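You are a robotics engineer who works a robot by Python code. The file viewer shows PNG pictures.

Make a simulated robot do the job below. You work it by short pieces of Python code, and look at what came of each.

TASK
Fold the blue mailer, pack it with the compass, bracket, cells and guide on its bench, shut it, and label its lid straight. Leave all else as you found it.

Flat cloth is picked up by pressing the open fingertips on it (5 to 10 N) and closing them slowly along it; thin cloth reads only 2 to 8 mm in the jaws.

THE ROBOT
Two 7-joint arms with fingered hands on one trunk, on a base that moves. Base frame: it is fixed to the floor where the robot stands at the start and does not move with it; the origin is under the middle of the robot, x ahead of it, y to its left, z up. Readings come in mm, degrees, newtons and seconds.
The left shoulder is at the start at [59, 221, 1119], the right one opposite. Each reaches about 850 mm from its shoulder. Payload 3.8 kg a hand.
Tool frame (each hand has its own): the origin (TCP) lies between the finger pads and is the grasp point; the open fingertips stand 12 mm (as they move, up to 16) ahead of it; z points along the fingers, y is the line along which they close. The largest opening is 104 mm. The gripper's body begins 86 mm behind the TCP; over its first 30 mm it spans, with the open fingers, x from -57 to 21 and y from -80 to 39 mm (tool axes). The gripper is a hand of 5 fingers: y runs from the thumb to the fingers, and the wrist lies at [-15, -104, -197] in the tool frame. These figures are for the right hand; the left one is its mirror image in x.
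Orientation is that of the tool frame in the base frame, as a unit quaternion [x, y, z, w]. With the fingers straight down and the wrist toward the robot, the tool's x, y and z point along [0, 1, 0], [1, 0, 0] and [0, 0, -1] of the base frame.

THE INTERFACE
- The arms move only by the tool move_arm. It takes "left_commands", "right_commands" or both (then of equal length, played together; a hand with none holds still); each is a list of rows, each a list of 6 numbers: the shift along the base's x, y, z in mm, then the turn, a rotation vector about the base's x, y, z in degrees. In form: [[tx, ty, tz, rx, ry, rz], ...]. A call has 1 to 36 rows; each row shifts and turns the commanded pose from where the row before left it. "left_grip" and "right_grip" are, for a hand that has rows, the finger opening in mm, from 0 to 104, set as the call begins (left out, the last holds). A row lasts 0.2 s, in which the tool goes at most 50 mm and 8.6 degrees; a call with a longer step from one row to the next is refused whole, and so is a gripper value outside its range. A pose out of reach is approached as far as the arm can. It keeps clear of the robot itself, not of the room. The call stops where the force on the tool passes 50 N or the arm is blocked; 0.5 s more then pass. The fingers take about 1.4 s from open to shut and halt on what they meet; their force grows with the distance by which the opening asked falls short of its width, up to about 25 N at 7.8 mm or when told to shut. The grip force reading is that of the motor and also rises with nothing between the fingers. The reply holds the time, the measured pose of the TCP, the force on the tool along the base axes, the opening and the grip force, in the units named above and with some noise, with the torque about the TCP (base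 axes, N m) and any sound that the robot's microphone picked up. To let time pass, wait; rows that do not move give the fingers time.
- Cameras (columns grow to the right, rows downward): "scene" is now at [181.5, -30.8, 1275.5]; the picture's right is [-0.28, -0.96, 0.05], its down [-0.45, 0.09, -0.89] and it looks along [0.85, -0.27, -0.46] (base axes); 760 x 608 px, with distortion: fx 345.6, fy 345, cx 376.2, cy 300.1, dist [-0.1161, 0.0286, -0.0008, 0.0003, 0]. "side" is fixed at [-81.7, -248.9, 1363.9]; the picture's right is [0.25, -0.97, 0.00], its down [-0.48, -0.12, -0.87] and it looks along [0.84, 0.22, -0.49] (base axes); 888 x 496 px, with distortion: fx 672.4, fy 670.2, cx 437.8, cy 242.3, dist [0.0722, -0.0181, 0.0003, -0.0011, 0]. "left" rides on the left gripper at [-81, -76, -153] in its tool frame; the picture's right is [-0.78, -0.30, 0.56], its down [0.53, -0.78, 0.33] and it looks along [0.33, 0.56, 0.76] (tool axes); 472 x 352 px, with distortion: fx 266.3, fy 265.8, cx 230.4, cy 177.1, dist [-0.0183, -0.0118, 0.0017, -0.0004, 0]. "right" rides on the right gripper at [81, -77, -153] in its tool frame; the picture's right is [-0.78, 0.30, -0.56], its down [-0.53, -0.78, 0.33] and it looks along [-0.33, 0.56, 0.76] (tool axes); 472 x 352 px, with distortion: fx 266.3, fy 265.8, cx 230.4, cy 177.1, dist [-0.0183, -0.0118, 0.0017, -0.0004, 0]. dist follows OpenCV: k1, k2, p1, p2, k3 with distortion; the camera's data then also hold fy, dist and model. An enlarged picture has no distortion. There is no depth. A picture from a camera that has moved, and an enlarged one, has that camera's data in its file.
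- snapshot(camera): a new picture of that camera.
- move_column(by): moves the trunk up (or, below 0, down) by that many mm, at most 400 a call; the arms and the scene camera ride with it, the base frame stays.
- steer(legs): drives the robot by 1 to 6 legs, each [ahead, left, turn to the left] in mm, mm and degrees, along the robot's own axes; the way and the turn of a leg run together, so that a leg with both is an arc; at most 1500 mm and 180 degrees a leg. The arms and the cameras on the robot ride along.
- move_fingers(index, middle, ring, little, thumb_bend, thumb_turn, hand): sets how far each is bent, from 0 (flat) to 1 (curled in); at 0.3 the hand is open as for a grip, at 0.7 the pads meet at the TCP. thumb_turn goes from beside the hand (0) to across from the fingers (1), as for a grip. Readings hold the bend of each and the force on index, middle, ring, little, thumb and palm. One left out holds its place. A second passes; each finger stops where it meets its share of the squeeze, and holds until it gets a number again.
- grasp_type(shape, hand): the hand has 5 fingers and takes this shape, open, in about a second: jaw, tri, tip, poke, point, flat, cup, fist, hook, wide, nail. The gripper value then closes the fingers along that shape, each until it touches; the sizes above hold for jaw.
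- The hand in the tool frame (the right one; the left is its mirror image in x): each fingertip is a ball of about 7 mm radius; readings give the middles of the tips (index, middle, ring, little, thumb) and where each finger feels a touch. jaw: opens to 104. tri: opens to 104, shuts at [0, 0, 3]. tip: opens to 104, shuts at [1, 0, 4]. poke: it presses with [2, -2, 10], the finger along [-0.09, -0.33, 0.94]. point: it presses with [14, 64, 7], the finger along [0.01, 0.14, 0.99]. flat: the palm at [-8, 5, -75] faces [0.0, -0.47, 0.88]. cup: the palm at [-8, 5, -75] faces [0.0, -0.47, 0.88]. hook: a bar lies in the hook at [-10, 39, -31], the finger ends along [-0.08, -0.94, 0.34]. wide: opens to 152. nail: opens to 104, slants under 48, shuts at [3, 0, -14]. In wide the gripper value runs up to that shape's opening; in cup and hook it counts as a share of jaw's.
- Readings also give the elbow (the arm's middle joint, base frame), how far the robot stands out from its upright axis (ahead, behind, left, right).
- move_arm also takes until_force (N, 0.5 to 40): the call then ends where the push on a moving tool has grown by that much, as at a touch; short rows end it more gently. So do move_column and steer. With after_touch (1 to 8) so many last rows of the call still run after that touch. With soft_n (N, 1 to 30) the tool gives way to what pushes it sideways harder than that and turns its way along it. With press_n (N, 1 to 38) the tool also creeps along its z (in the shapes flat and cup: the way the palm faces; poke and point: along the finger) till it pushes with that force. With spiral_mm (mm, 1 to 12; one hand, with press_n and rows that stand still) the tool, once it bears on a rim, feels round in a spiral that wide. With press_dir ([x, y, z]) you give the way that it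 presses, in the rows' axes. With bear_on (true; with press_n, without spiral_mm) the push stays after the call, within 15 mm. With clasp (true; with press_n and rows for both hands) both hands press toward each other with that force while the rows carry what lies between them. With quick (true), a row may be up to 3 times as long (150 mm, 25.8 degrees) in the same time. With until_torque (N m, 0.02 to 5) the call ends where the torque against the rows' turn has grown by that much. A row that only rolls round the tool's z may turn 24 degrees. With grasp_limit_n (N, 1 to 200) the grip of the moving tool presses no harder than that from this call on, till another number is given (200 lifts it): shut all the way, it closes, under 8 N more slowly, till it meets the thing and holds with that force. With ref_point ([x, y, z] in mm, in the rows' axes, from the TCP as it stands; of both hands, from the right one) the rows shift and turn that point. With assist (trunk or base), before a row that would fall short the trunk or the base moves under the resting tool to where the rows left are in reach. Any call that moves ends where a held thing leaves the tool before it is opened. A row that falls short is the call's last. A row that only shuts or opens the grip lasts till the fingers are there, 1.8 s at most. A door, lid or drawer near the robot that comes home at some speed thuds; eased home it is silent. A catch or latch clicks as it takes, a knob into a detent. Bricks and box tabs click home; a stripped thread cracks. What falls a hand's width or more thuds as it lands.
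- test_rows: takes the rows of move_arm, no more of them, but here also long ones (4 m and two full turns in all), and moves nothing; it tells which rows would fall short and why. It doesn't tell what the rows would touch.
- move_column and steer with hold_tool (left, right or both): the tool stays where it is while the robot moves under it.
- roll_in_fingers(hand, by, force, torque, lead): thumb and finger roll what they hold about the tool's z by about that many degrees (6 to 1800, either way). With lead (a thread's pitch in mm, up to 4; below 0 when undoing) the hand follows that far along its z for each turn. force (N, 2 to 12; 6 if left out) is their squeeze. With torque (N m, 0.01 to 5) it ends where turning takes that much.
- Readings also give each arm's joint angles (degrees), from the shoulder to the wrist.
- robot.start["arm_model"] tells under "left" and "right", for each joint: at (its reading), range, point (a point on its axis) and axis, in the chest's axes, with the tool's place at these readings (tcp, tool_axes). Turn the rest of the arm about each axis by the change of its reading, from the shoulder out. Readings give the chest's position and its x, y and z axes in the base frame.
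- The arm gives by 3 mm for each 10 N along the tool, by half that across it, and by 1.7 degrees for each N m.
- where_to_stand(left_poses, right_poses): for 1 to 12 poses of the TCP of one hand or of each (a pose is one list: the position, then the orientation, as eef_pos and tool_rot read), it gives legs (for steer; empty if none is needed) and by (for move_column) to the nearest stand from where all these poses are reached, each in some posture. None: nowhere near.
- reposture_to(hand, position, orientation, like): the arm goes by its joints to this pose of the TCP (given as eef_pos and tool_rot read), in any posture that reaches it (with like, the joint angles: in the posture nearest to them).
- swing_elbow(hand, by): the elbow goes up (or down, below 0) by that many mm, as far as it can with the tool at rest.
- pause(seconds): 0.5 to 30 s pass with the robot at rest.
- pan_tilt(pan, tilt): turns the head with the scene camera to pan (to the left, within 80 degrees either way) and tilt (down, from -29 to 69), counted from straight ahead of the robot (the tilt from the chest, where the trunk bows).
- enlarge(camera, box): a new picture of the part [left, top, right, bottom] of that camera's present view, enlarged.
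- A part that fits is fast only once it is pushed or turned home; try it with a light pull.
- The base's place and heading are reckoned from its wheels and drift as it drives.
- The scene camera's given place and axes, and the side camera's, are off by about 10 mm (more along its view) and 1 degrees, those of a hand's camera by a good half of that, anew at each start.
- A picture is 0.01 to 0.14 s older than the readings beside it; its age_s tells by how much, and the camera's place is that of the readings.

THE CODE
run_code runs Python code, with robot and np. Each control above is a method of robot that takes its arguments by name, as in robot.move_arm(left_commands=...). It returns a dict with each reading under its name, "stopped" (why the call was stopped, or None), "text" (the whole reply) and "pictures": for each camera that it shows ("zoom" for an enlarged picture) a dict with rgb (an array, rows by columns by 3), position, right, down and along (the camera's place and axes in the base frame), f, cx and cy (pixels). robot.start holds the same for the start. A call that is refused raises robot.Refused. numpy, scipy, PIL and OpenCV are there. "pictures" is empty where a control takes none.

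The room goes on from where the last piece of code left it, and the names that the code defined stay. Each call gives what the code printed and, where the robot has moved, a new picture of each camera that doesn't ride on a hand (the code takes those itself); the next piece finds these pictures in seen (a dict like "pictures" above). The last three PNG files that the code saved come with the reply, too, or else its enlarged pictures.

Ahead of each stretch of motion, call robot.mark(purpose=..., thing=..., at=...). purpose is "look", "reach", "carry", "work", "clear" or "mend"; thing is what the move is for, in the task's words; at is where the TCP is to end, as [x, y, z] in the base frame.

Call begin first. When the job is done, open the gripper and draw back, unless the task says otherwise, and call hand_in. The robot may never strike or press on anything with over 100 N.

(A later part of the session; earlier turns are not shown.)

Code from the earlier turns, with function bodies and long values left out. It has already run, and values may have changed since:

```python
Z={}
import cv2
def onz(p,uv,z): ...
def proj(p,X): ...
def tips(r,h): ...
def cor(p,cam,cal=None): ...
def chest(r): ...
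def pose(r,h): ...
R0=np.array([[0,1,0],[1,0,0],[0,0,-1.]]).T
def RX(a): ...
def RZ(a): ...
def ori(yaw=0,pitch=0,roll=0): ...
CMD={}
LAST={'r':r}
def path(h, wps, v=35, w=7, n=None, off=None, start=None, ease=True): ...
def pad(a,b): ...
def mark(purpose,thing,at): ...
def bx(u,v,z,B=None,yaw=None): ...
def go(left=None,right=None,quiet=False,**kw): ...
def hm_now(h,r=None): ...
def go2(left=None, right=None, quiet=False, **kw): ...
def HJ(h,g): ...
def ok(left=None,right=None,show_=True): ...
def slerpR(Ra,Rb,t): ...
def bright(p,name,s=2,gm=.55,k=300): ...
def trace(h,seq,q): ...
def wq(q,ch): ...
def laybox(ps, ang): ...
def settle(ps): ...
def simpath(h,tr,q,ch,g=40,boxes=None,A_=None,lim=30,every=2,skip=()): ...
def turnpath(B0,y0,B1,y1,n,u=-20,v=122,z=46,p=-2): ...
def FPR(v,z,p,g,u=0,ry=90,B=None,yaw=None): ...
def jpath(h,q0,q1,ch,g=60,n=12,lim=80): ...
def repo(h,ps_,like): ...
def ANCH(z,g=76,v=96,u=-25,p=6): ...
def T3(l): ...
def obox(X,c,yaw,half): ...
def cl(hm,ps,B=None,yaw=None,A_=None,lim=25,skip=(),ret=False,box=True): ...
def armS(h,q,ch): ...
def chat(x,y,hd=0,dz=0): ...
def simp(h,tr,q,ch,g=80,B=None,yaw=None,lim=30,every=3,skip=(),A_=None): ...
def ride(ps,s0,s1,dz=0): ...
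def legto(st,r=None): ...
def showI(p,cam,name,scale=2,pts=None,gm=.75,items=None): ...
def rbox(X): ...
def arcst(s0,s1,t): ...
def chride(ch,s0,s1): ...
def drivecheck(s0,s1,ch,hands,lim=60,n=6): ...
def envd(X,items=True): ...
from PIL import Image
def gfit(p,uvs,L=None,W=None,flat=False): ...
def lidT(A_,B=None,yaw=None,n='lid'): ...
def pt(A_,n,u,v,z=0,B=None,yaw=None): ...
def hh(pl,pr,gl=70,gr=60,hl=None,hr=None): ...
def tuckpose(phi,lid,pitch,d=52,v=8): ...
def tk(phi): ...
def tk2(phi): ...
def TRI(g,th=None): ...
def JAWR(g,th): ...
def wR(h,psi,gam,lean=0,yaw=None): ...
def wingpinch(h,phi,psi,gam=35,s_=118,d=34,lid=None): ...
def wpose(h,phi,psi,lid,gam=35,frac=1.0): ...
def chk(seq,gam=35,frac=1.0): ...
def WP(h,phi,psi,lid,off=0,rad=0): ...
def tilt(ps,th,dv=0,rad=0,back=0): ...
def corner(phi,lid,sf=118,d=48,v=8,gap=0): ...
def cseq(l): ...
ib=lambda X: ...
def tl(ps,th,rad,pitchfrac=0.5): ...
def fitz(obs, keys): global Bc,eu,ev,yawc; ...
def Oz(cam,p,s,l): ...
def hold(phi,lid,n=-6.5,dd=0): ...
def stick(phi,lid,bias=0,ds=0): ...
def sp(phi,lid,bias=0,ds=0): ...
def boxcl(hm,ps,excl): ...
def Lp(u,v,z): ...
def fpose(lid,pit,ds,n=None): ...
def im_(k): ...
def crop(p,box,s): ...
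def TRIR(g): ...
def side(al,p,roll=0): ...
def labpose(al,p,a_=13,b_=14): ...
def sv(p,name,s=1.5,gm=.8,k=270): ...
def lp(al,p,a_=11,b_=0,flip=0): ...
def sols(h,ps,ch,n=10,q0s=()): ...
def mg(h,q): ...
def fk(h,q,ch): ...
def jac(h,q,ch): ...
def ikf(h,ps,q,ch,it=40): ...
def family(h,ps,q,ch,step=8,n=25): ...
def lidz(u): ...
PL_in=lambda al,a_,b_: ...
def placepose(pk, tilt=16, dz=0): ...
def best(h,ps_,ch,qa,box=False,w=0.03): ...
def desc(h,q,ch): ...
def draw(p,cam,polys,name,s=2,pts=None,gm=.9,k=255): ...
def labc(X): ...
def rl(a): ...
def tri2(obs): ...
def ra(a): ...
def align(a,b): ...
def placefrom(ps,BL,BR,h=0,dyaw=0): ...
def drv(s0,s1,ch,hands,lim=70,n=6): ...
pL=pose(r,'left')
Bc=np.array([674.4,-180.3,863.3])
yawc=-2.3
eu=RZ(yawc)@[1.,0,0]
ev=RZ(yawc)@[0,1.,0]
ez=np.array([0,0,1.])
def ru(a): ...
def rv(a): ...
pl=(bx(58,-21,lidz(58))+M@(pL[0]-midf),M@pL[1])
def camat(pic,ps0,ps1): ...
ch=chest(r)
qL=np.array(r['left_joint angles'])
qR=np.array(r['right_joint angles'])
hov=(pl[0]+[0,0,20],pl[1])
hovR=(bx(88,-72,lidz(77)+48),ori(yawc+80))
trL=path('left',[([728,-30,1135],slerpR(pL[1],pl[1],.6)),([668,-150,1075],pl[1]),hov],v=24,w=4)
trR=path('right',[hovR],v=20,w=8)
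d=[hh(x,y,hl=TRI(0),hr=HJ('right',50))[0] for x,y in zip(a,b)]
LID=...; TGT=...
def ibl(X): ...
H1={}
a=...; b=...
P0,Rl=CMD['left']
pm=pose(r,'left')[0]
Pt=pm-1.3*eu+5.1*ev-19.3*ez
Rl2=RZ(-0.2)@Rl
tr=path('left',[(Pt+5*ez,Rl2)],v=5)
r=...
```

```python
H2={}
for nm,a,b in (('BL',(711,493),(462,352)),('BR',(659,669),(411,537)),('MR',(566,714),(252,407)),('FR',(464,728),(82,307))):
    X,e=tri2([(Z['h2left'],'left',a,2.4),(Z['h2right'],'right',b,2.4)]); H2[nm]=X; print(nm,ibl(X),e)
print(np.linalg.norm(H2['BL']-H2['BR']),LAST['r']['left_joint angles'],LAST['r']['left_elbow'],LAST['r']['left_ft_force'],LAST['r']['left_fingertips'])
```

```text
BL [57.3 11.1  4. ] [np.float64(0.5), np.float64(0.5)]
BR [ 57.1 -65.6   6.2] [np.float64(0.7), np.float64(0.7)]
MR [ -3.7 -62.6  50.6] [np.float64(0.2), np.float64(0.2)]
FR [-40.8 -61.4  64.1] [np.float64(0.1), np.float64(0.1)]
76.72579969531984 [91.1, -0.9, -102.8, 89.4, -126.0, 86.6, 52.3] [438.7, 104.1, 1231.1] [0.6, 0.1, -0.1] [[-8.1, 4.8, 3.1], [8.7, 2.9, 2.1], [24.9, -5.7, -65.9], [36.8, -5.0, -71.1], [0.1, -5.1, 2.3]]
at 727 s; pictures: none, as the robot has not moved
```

```python
P0,Rl=CMD['left']; Rl3=ru(1.5)@Rl
tr=[(P0+2.2*ev-0.7*ez+.3*eu,slerpR(Rl,Rl3,.7)),(P0+3.2*ev-1.8*ez+.6*eu,Rl3),(P0+3.2*ev-3.4*ez+.7*eu,Rl3),(P0+3.2*ev-5.4*ez+.7*eu,Rl3),(P0+3.2*ev-7.6*ez,Rl3),(P0+3.2*ev-9.5*ez-.8*eu,Rl3)]
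if ok(left=tr):
    r=go(left=tr,quiet=True); print(ibl(pose(r,'left')[0]),ibl(tr[-1][0]),r['left_ft_force'],r['left_elbow'])
    for c,n in(('left','a'),('right','b')):
        p=robot.snapshot(camera=c)['pictures'][c]; Z['h3'+c]=p; draw(p,c,[TGT,LID],n+'.png',2.4)
```

```text
6 rows: every row is in reach
[-31.4  -8.1  51.5] [-32.3  -8.4  51. ] [-0.7, 0.2, 0.8] [437.9, 99.9, 1228.9]
at 729 s; pictures: scene, side, a.png, b.png
```

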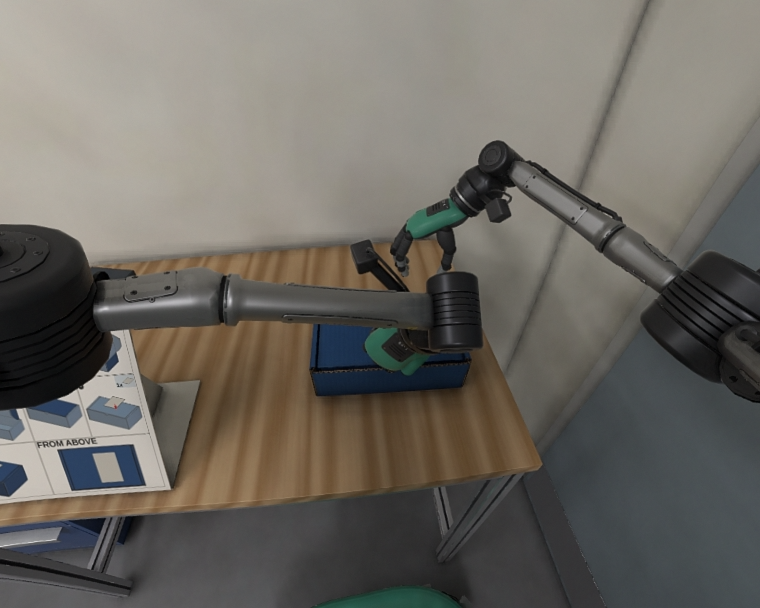

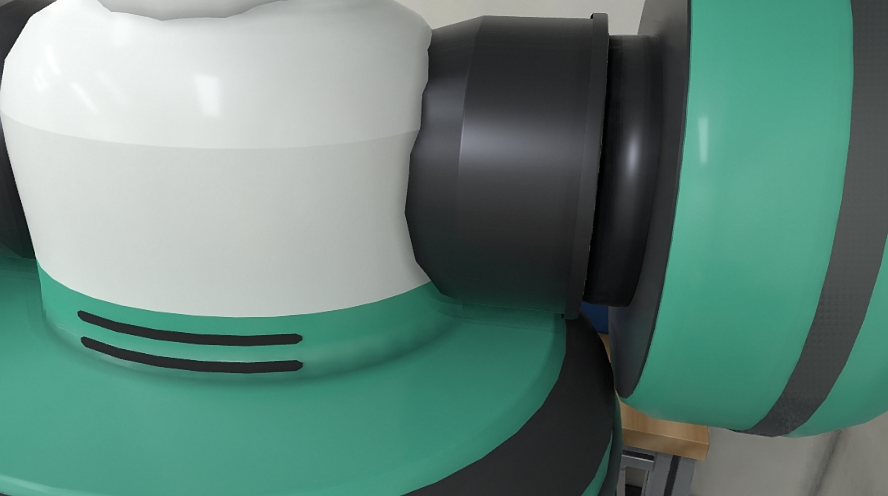

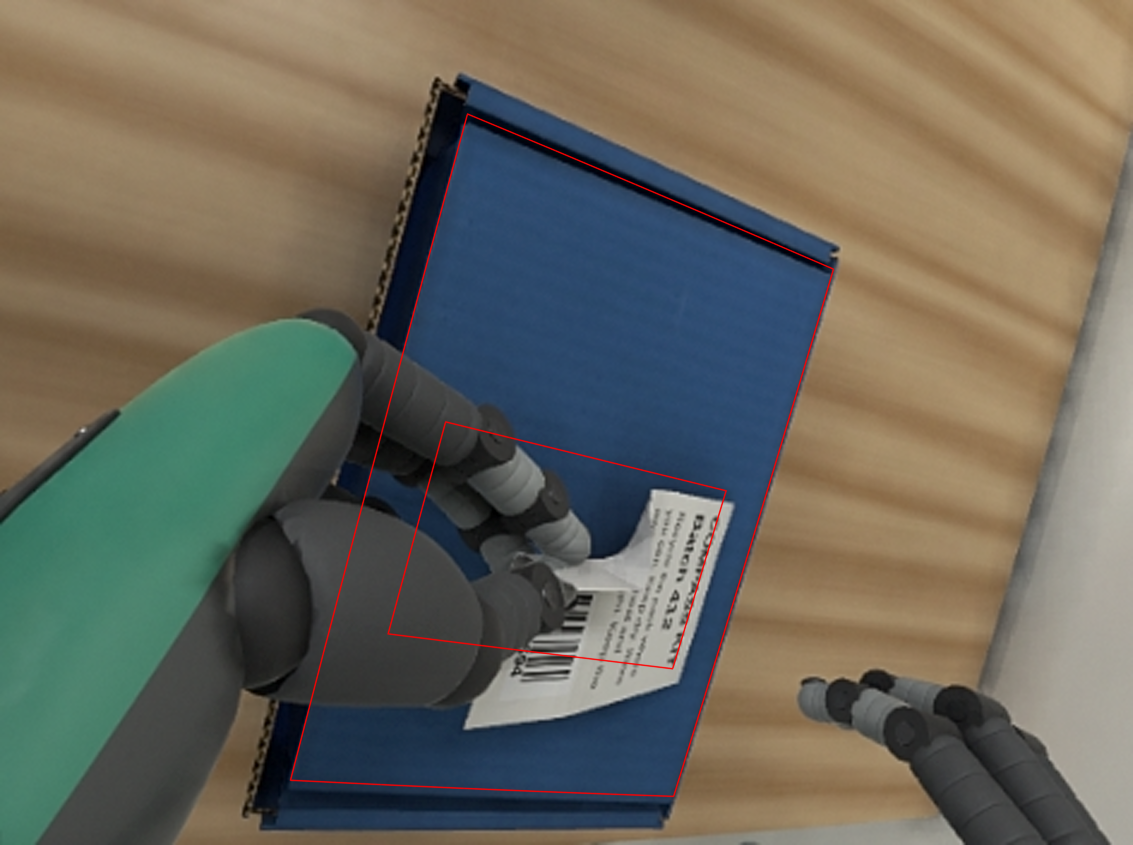

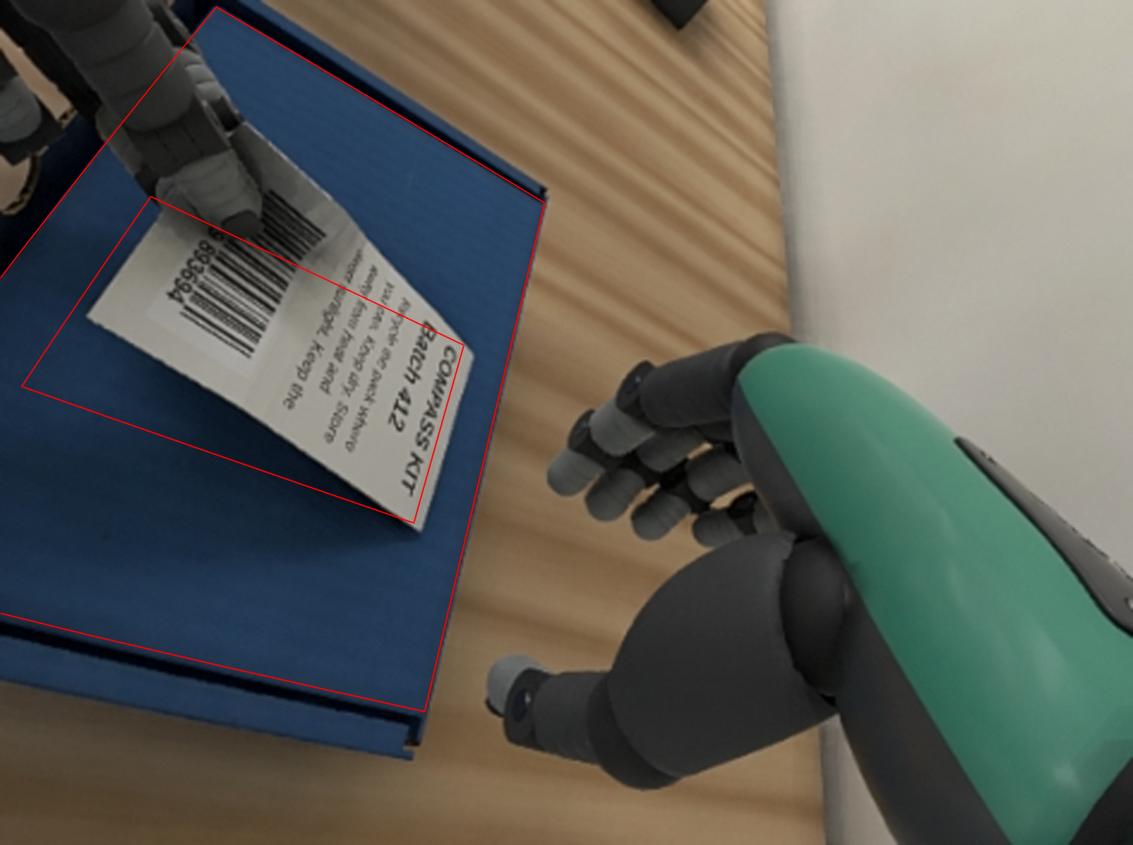

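```python
def onlid(p,cam,uv,s,h=0.3):
    q=cor(p,cam); u=(np.array(uv,float)+.5)/s-.5; X=onz(q,u,863.3+75)
    for k in range(3): X=onz(q,u,863.3+lidz(ibl(X)[0])+h)
    return X
for nm,a,b in (('BL',(734,504),(474,353)),('BR',(680,683),(420,532)),('FR',(464,729),(87,317))):
    X,e=tri2([(Z['h3left'],'left',a,2.4),(Z['h3right'],'right',b,2.4)]); print(nm,ibl(X),e,ibl(onlid(Z['h3left'],'left',a,2.4)),ibl(onlid(Z['h3right'],'right',b,2.4)))
r=LAST['r']; hmL,psL=hm_now('left'); print(cl(hmL,psL,lim=60))
for dz in(15,20,24): print(dz,cl(hmL,(psL[0]-dz*ez-(3+dz/3)*eu,psL[1]),lim=60))
```

```text
BL [61.6 12.9  3.3] [np.float64(0.4), np.float64(0.4)] [63.5 12.4  0.3] [63.  15.3  0.3]
BR [ 59.9 -62.8   4.6] [np.float64(0.3), np.float64(0.3)] [ 63.6 -64.7   0.3] [ 61.  -61.5   0.3]
FR [-42.1 -58.7  53.9] [np.float64(0.8), np.float64(0.8)] [-21.7 -91.5   0.3] [-53.8 -32.6   0.3]
front:middleP28 lid:middleM29 tuck:middleP30
15 front:middleP11 lid:middleM14 tuck:middleP15
20 front:middleP6 lid:middleM9 tuck:middleM10
24 front:middleP1 lid:middleM5 tuck:middleM6
at 729 s; pictures: none, as the robot has not moved
```

```python
P0,Rl=CMD['left']; Rl4=RZ(1.7)@Rl
tr=path('left',[(P0-8*ez-6*eu,Rl4),(P0-16*ez-10*eu,Rl4)],v=3.5)
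if ok(left=tr):
    r=go(left=tr+[tr[-1]],quiet=True); print(ibl(pose(r,'left')[0]),ibl(tr[-1][0]),r['left_ft_force'],r['left_finger forces'])
    for c,n in(('left','a'),('right','b')):
        p=robot.snapshot(camera=c)['pictures'][c]; Z['h4'+c]=p; draw(p,c,[TGT,LID],n+'.png',2.4)
```

```text
7 rows: every row is in reach
[-40.7  -7.3  35.8] [-42.3  -8.4  35.4] [-0.3, 0.2, -0.2] [3.7, 5.1, 0.1, 0.0, 7.8, 0.0]
at 731 s; pictures: scene, side, a.png, b.png
```

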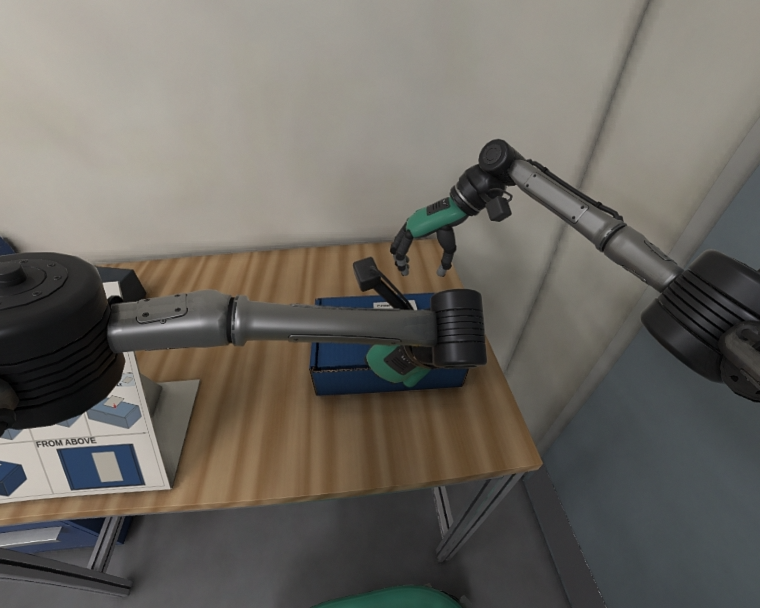

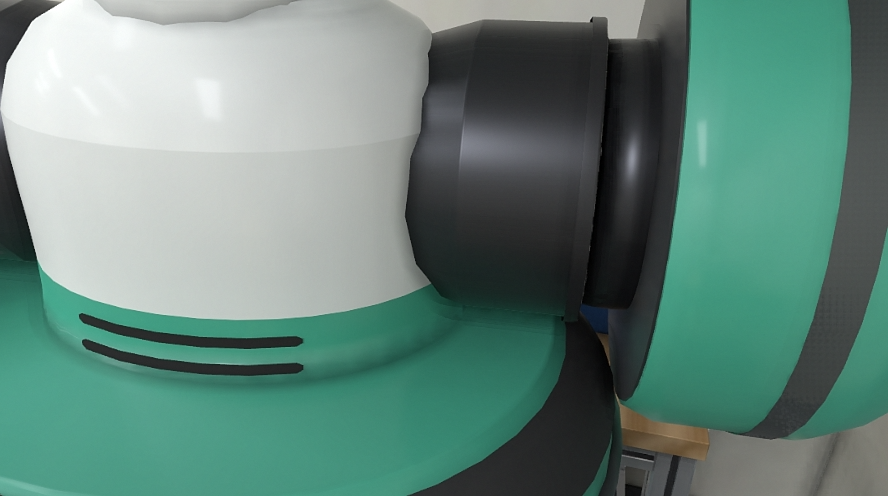

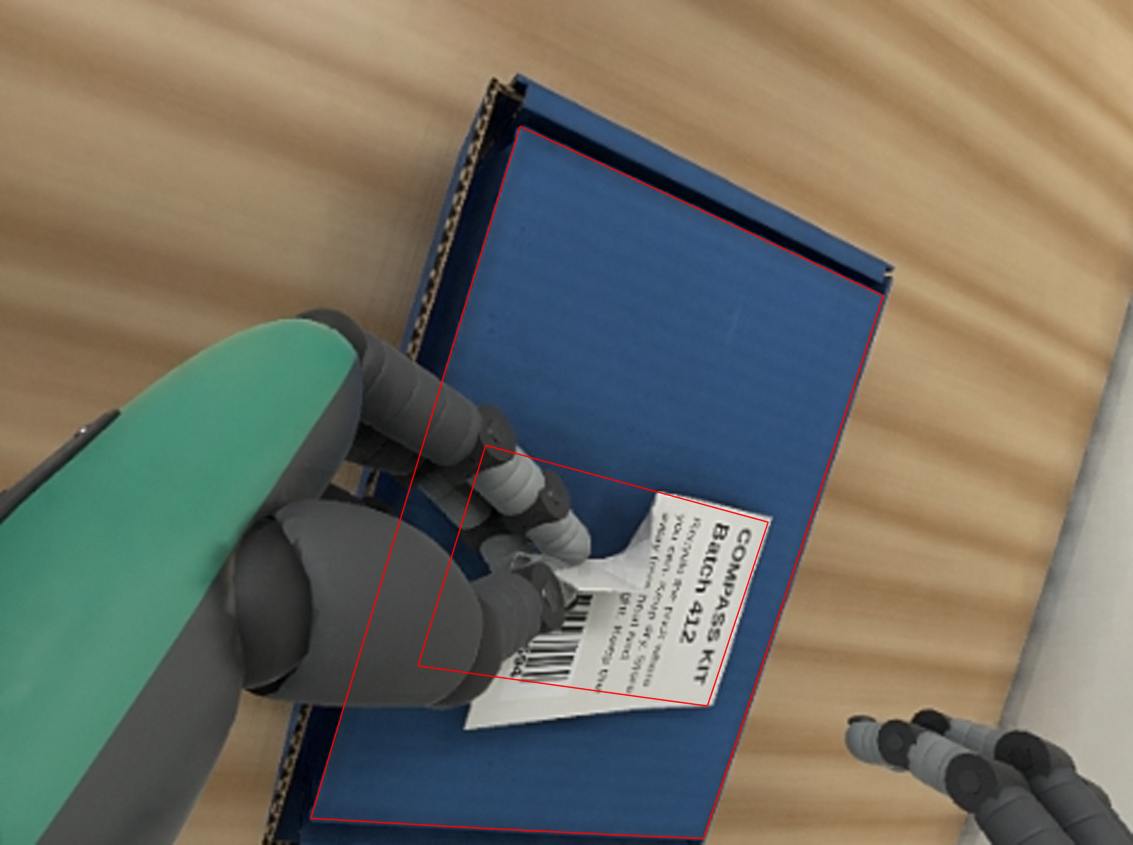

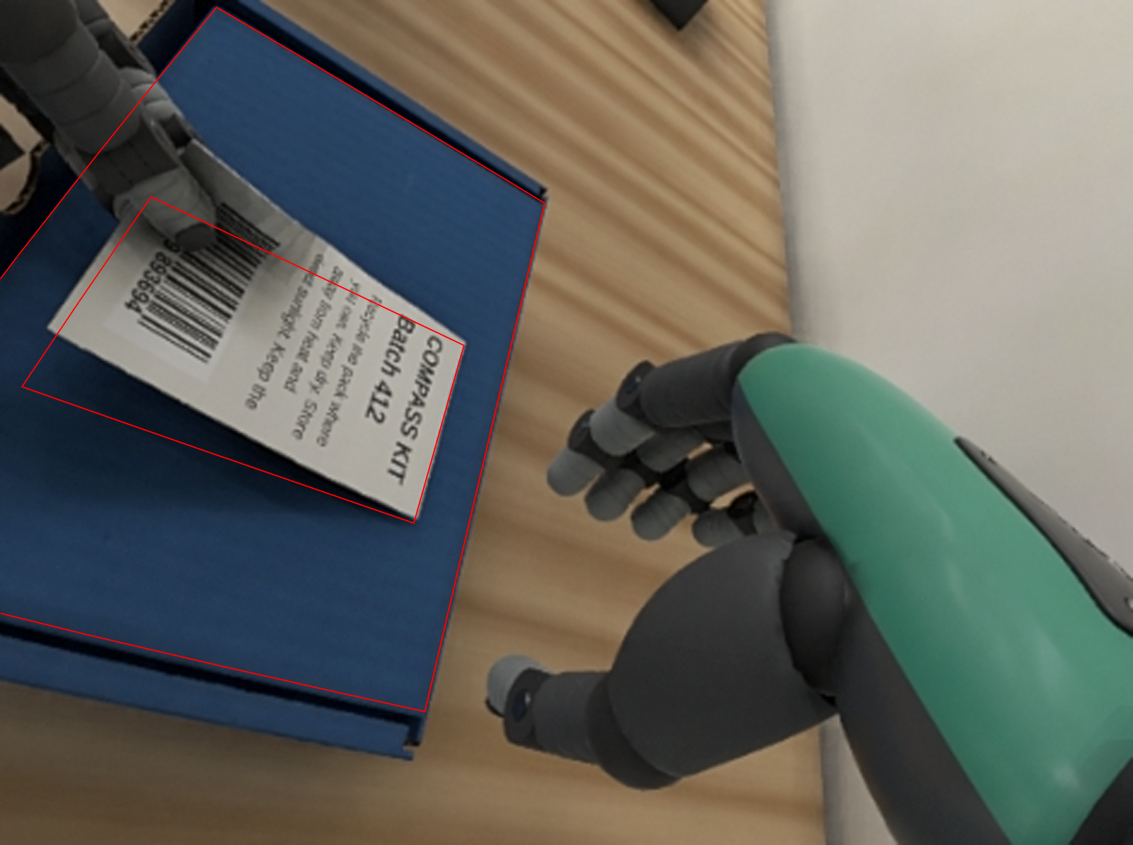

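```python
for nm,a,b in (('BL',(772,517),(466,340)),('BR',(714,707),(419,520)),('FR',(464,730),(48,327))):
    X,e=tri2([(Z['h4left'],'left',a,2.4),(Z['h4right'],'right',b,2.4)]); print(nm,ibl(X),e,ibl(onlid(Z['h4left'],'left',a,2.4,2)),ibl(onlid(Z['h4right'],'right',b,2.4,2)))
def topview(p,cam,name,s=4,h=1.0,ur=(-95,95),vr=(-135,135),grid=True):
    q=cor(p,cam); U,V=np.meshgrid(np.arange(ur[1],ur[0],-1/s),np.arange(vr[1],vr[0],-1/s),indexing='ij')
    X=Bc+np.c_[U.ravel(),V.ravel(),lidz(U.ravel())+h]@RZ(yawc).T
    uv=proj(q,X).reshape(*U.shape,2).astype('f4'); im=cv2.remap(p['rgb'],uv[...,0],uv[...,1],cv2.INTER_CUBIC); raw=im.copy()
    im=np.clip((im/255.)**.75*265,0,255).astype('u1')
    if grid:
        f=lambda u,v:(int((vr[1]-v)*s),int((ur[1]-u)*s))
        cv2.rectangle(im,f(58,17),f(-58,-59),(255,0,0),1); cv2.rectangle(im,f(77.4,115),f(-77.4,-115),(255,255,0),1)
    Image.fromarray(im).save(name); return raw
zl=robot.enlarge(camera='left',box=[180,100,400,352])['pictures']['zoom']; topview(zl,'left','a.png')
zr=robot.enlarge(camera='right',box=[0,70,260,310])['pictures']['zoom']; topview(zr,'right','b.png')
r=LAST['r']; ch=chest(r); qR=np.array(r['right_joint angles']); hmL,psL=hm_now('left'); print(r['right_fingertips'])
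Rp=RZ(yawc+88)@RX(0)@R0
for u in(44,30,15,5): print(u,hh(psL,(bx(u,-21,lidz(u)+12),Rp),hl=hmL,hr=HJ('right',44)))
```

```text
BL [58.3 19.2  1. ] [np.float64(0.2), np.float64(0.2)] [57.6 19.4  2. ] [57.8 18.3  2. ]
BR [ 59.1 -58.1   2.4] [np.float64(0.3), np.float64(0.3)] [ 59.7 -58.3   2. ] [ 59.  -58.2   2. ]
FR [-51.  -56.9  38.1] [np.float64(0.3), np.float64(0.3)] [-36.6 -78.2   2. ] [-60.2 -40.7   2. ]
[[5.8, 32.4, 4.3], [-11.1, 31.6, 4.9], [-27.0, 32.8, 0.4], [-42.3, 35.0, -12.0], [-0.3, -33.4, 2.6]]
44 (61, np.str_('indexD'), np.str_('indexM'))
30 (47, np.str_('indexD'), np.str_('indexM'))
15 (33, np.str_('indexD'), np.str_('indexM'))
5 (23, np.str_('indexD'), np.str_('indexM'))
at 731 s; pictures: a.png, b.png
```

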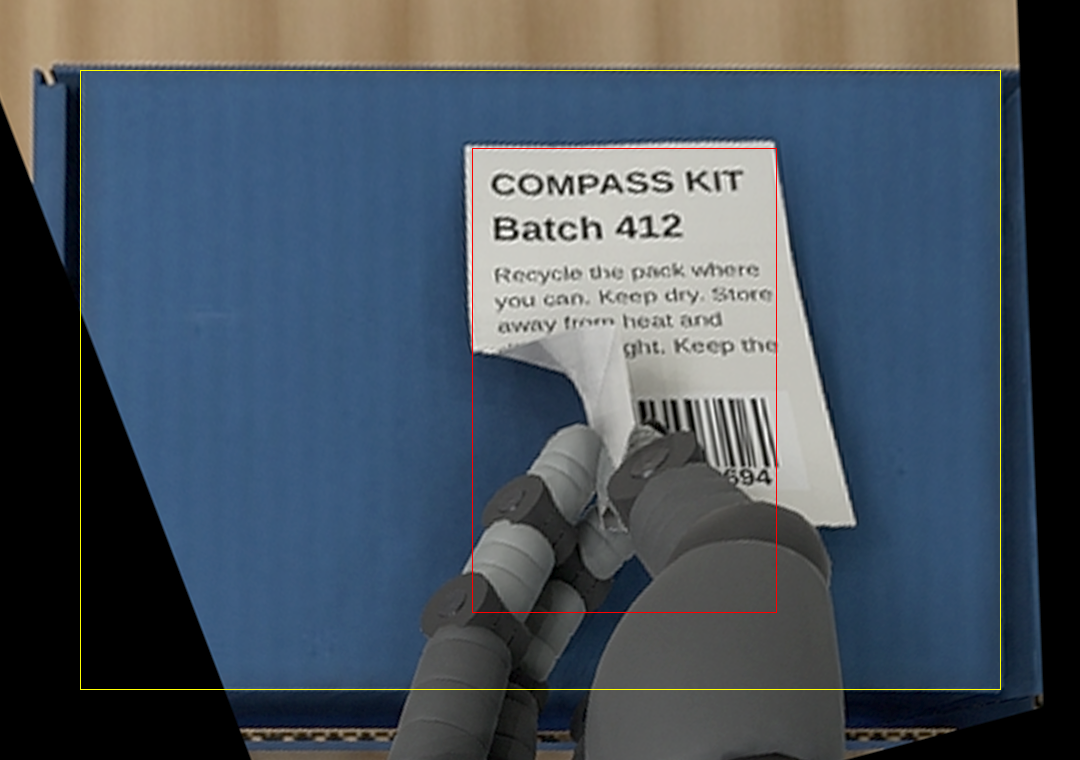

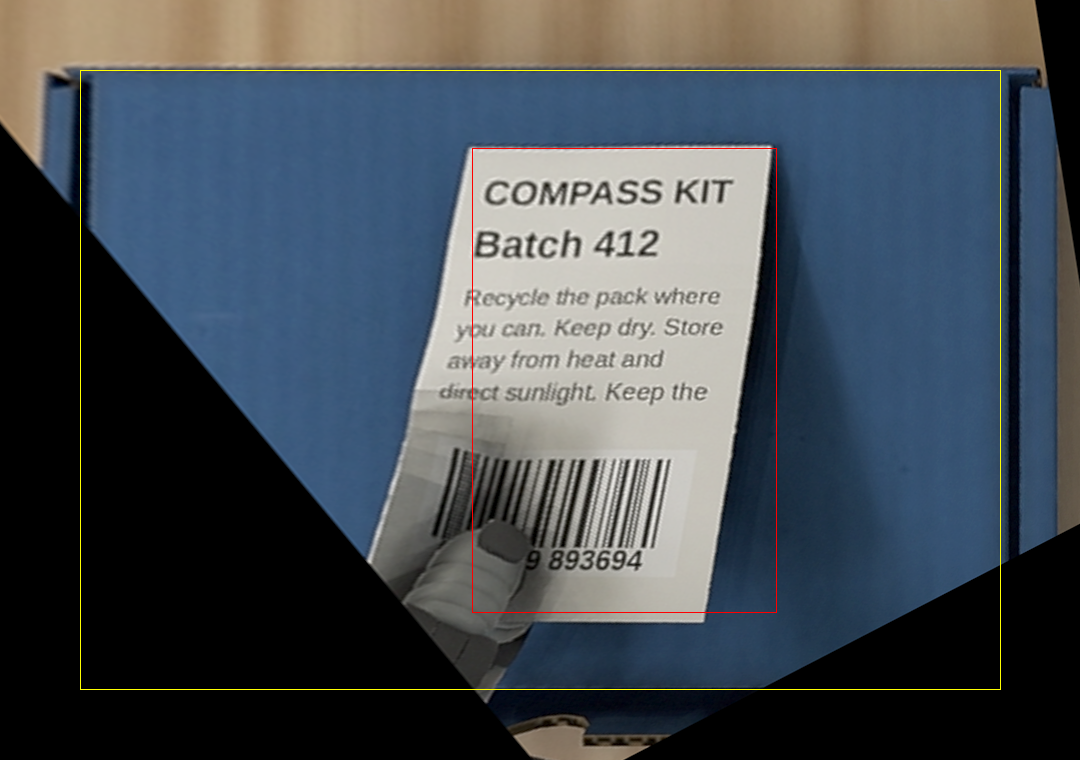

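```python
Rp=ori(yawc+86)@RX(-1.8)
PP=bx(47,-20.5,lidz(47)+12)
mark('work','label',PP)
trR=path('right',[(bx(56,-31,lidz(50)+32),Rp),(PP+9*ez,Rp)],v=14,w=4)
simp('right',trR,qR,ch,44,lim=20,every=2)
if ok(right=trR):
    r=go(right=trR,right_grip=44,quiet=True); print([ibl(x) for x in tips(r,'right')],r['stopped'])
    if not r['stopped']:
        P0=CMD['right'][0]; e=PP-pose(r,'right')[0]; e[2]=0; print(e)
        r=go(right=[(P0+e*min(1,(k+1)/2)-ez*2.5*(k+1),Rp) for k in range(7)],until_force=4); print([ibl(x) for x in tips(r,'right')])
    zl=robot.enlarge(camera='left',box=[180,100,420,352])['pictures']['zoom']; topview(zl,'left','a.png')
    zr=robot.snapshot(camera='right')['pictures']['right']; draw(zr,'right',[TGT,LID],'b.png',2.4)
```

```text
0 [ 756. -251.  988.] [ 71.  34. -58.  57.  96. -76. -60.] 0 elb [ 435. -450. 1166.]  | 
   2 [ 743. -232.  982.] [ 69.  34. -58.  60.  97. -75. -61.] 0 elb [ 432. -450. 1159.]  | 
   4 [ 729. -213.  971.] [ 67.  34. -58.  64.  97. -74. -60.] 0 elb [ 428. -452. 1151.] back:middleD18 lid:thumbD17 | 
   6 [ 721. -203.  960.] [ 66.  35. -59.  67.  96. -72. -58.] 0 elb [ 425. -453. 1144.] back:ringD10 lid:thumbD6 | 
7 rows: every row is in reach
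[array([42.1,  8.7, 19.8]), array([59.2,  7. , 18.3]), array([75.6,  7.1, 22.3]), array([90.1,  7.5, 33.5]), array([ 44. , -51.4,  18.2])] None
[0.8 0.4 0. ]
right off by [ 1.  -0.2  8.8]
t 734.2 stopped: stopped in row 6 (right hand): the force on the tool changed by as much as was asked; the commanded pose now lies on the row's line, as far along as the tool got
  left [632.9, -185.2, 972.3] F [0.3, -0.1, -0.9] M [0.02, 0.01, -0.02] gap 0.1 gf 9.0 ff [3.7, 4.8, 0.0, 0.0, 7.6, 0.0] elb [ 437.   98. 1206.]
  right [722.3, -202.3, 952.4] F [-0.5, 1.3, 2.5] M [-0.07, 0.02, 0.02] gap 43.2 gf 0.2 ff [0.0, 0.0, 0.0, 0.0, 2.2, 0.0] elb [ 426. -449. 1140.]
  extra {'left_touch': [[-4.2, 1.5, 4.7], [5.0, -0.9, 1.8], None, None, [2.0, -1.7, 1.9]], 'right_touch': [None, None, None, None, [4.1, -34.6, 12.1]], "right joints allow a turn about the tool's z of": [180.0, -40.0], 'stopped in row 6 (right hand)': "the force on the tool changed by as much as was asked; the commanded pose now lies on the row's line, as far along as the tool got"}
[array([44.6,  9.6, 10.5]), array([61.8,  7.9,  9. ]), array([78.1,  8. , 13.1]), array([92.7,  8.5, 24.3]), array([ 46.5, -50.5,   9.1])]
at 734 s; pictures: scene, side, a.png, b.png
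```

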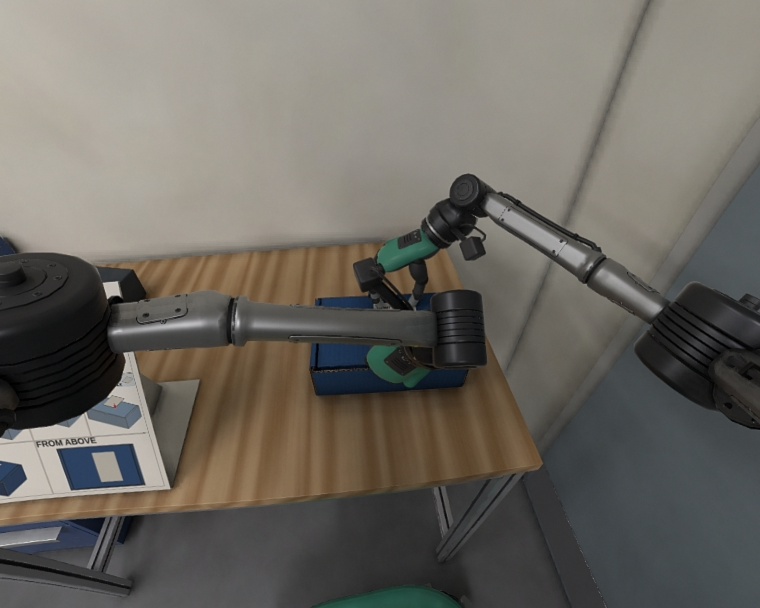

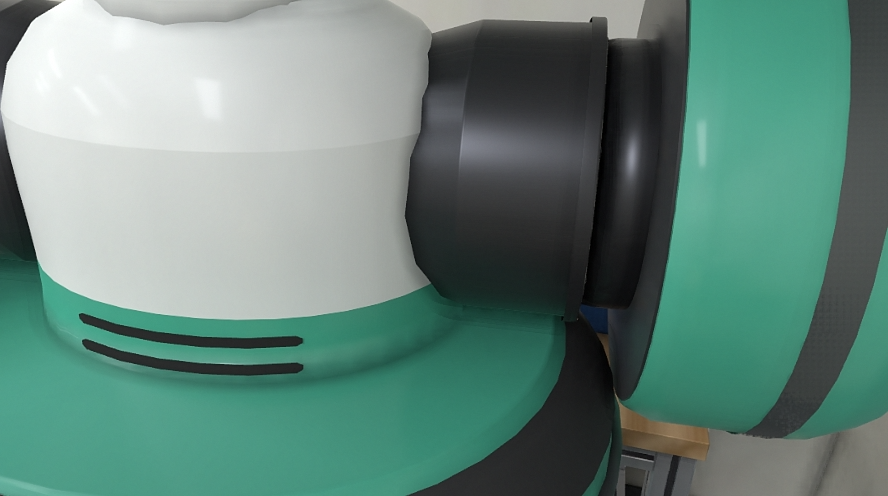

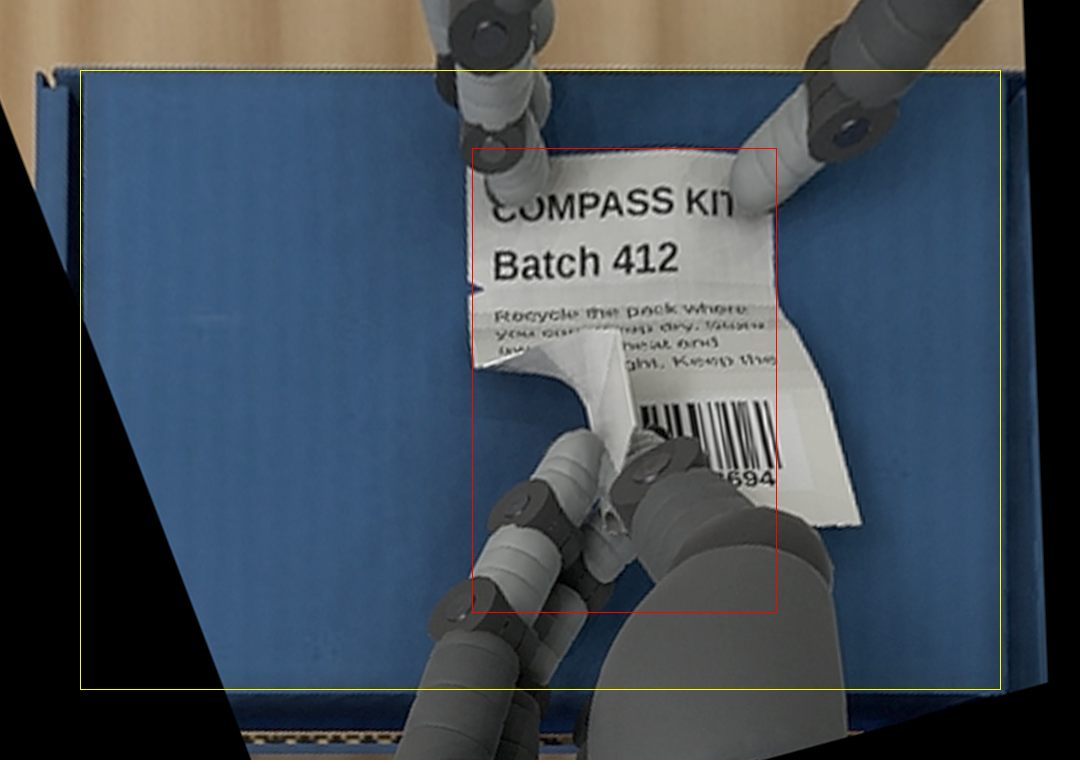

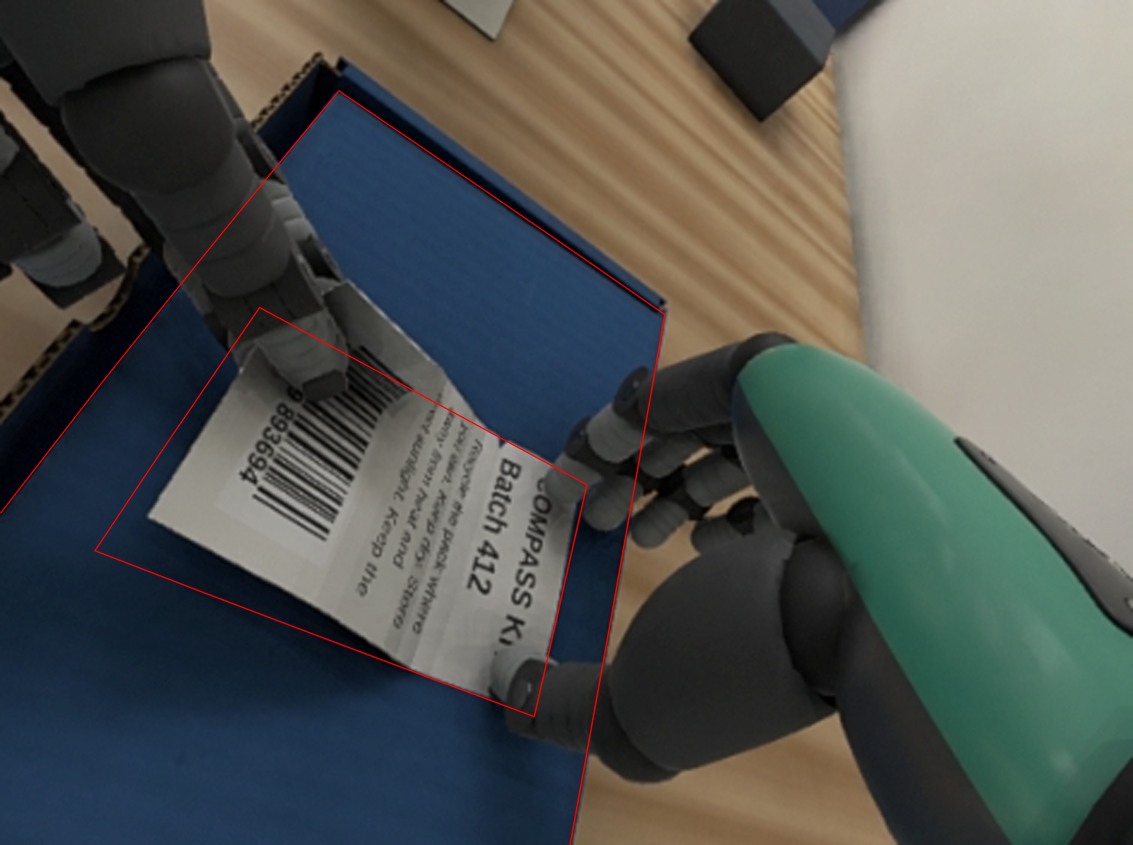

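```python
zl=robot.enlarge(camera='left',box=[235,185,345,310])['pictures']['zoom']; Z['h5l']=zl; bright(zl,'a.png',2.4,.9,255)
zr=robot.enlarge(camera='right',box=[130,140,270,310])['pictures']['zoom']; Z['h5r']=zr; bright(zr,'b.png',2.4,.7,290)
topview(zr,'right','c.png',s=8,ur=(-20,85),vr=(-80,40))
print(LAST['r']['clock'],CMD['right'][0],LAST['r']['right_eef_pos'])
```

```text
734.2 [ 722.4 -202.5  951.7] [722.3, -202.3, 952.4]
at 734 s; pictures: a.png, b.png, c.png
```

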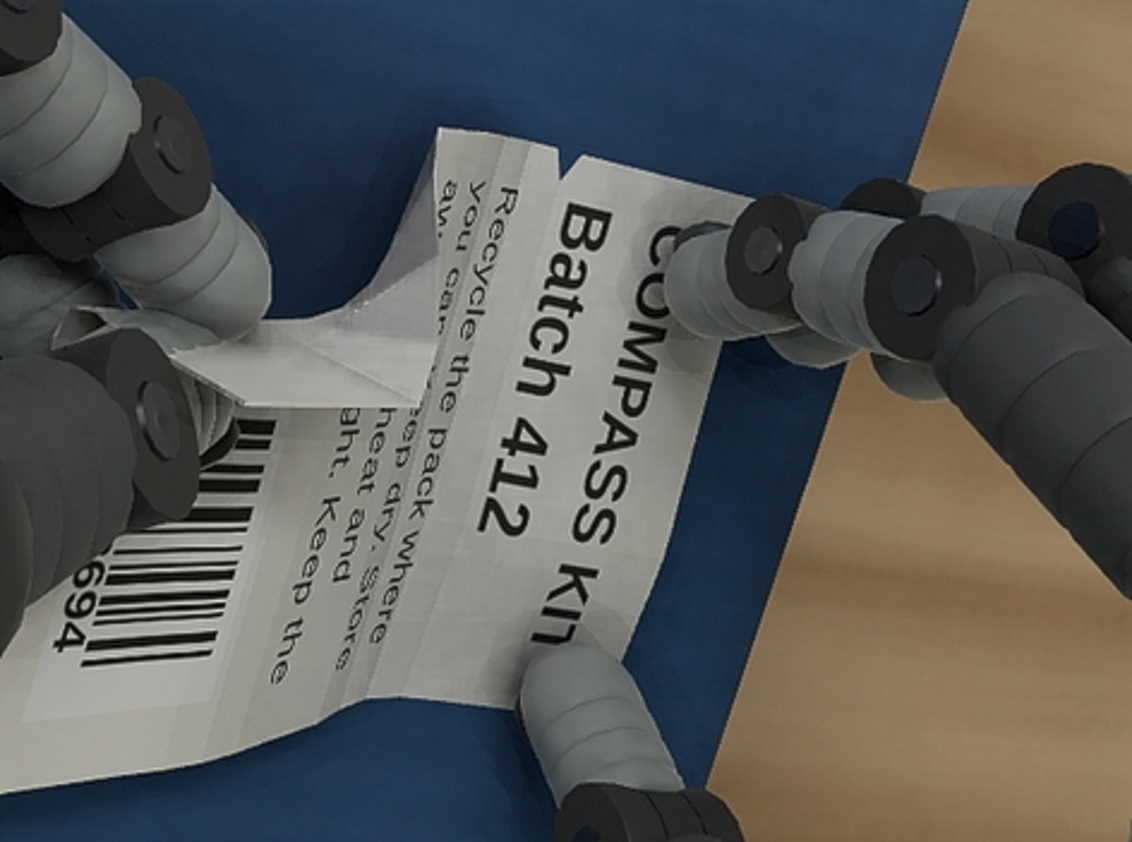

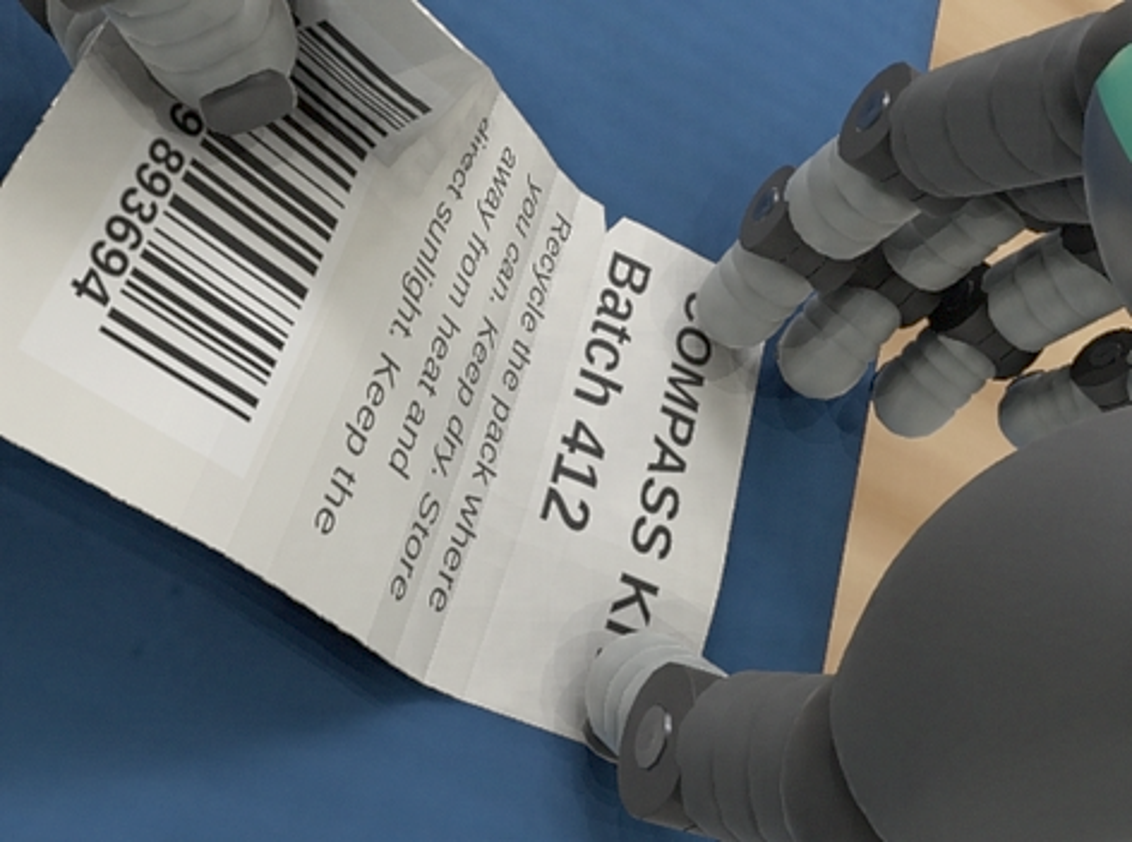

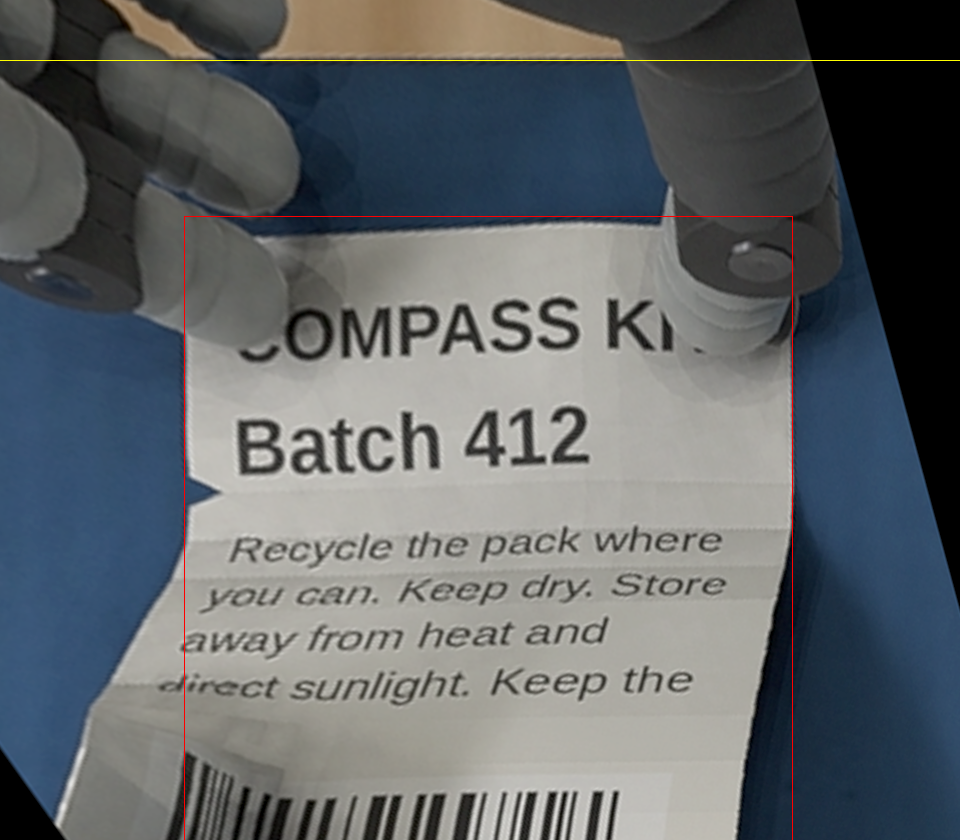

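```python
r=LAST['r']; ch=chest(r); qL=np.array(r['left_joint angles'])
P0,Rl=CMD['left']; PR,Rr=CMD['right']
endL=P0-48*eu+8*ez+3*ev
trL=[(P0+2*ez+1*eu,Rl),(P0+3.5*ez+1*eu,Rl),(P0+4*ez,Rl)]
trL+=path('left',[(P0-22*eu+4.5*ez+1*ev,Rl),(endL,Rl)],v=8,start=trL[-1])
trR=[(PR-0.8*ez,Rr@RX(0.5)),(PR-1.6*ez,Rr@RX(1.0))]
simp('left',trL,qL,ch,TRI(18),lim=25,every=2)
mark('clear','label',endL)
if ok(left=trL,right=trR):
    r=go2(left=trL,right=trR,left_grip=18); print(r.get('right_touch'))
    zl=robot.snapshot(camera='left')['pictures']['left']; draw(zl,'left',[TGT,LID],'a.png',2.4)
    zr=robot.enlarge(camera='right',box=[20,90,280,320])['pictures']['zoom']; Z['h6r']=zr; draw(zr,'right',[TGT],'b.png',2.4,gm=.7,k=285); topview(zr,'right','c.png',s=5,ur=(-90,90),vr=(-100,70))
```

```text
0 [ 633. -187.  974.] [  87.   -2. -103.   89. -130.   90.   54.] 0 elb [ 436.   99. 1209.] front:middleP4 lid:middleM5 tuck:middleM8 | 
   2 [ 632. -187.  976.] [  87.   -2. -102.   89. -130.   90.   54.] 0 elb [ 436.   99. 1210.] front:middleP6 lid:middleM8 tuck:middleM10 | 
   4 [ 622. -186.  976.] [  87.   -1. -103.   91. -130.   91.   55.] 0 elb [ 436.  101. 1209.] front:middleM5 lid:middleM8 tuck:middleM9 | 
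   6 [ 608. -185.  976.] [  87.   -1. -103.   94. -130.   92.   57.] 0 elb [ 437.  104. 1209.] front:middleM5 lid:middleM11 tuck:middleM11 | 
   8 [ 593. -183.  978.] [  87.   -0. -103.   97. -130.   94.   59.] 0 elb [ 437.  107. 1209.] front:middleD12 lid:middleD19 tuck:middleD19 | 
   10 [ 584. -182.  980.] [  87.    0. -103.   99. -130.   95.   60.] 0 elb [ 437.  108. 1210.] front:middleD17 lid:middleD24 tuck:middleD24 | 
11 rows: every row is in reach
right off by [-1.3 -1.2  2.9]
t 736.6 stopped: None
  left [584.6, -179.7, 979.6] F [0.1, 0.7, 0.3] M [-0.01, 0.03, 0.01] gap 17.7 gf 0.0 ff [0.5, 1.0, 0.0, 0.0, 0.1, 0.0] elb [ 436.  109. 1210.]
  right [721.1, -203.7, 953.0] F [-0.1, -0.2, 0.7] M [-0.04, -0.01, 0.03] gap 44.0 gf 0.1 ff [0.1, 0.0, 0.0, 0.0, 0.9, 0.1] elb [ 426. -448. 1141.]
  extra {'left_touch': [[-3.0, 12.9, 5.5], [5.2, 11.1, 3.3], None, None, None], 'right_touch': [None, None, None, None, [4.3, -34.5, 11.7]], "left joints allow a turn about the tool's z of": [120.0, -180.0], "right joints allow a turn about the tool's z of": [180.0, -40.0]}
[None, None, None, None, [4.3, -34.5, 11.7]]
at 737 s; pictures: scene, side, a.png, b.png, c.png
```

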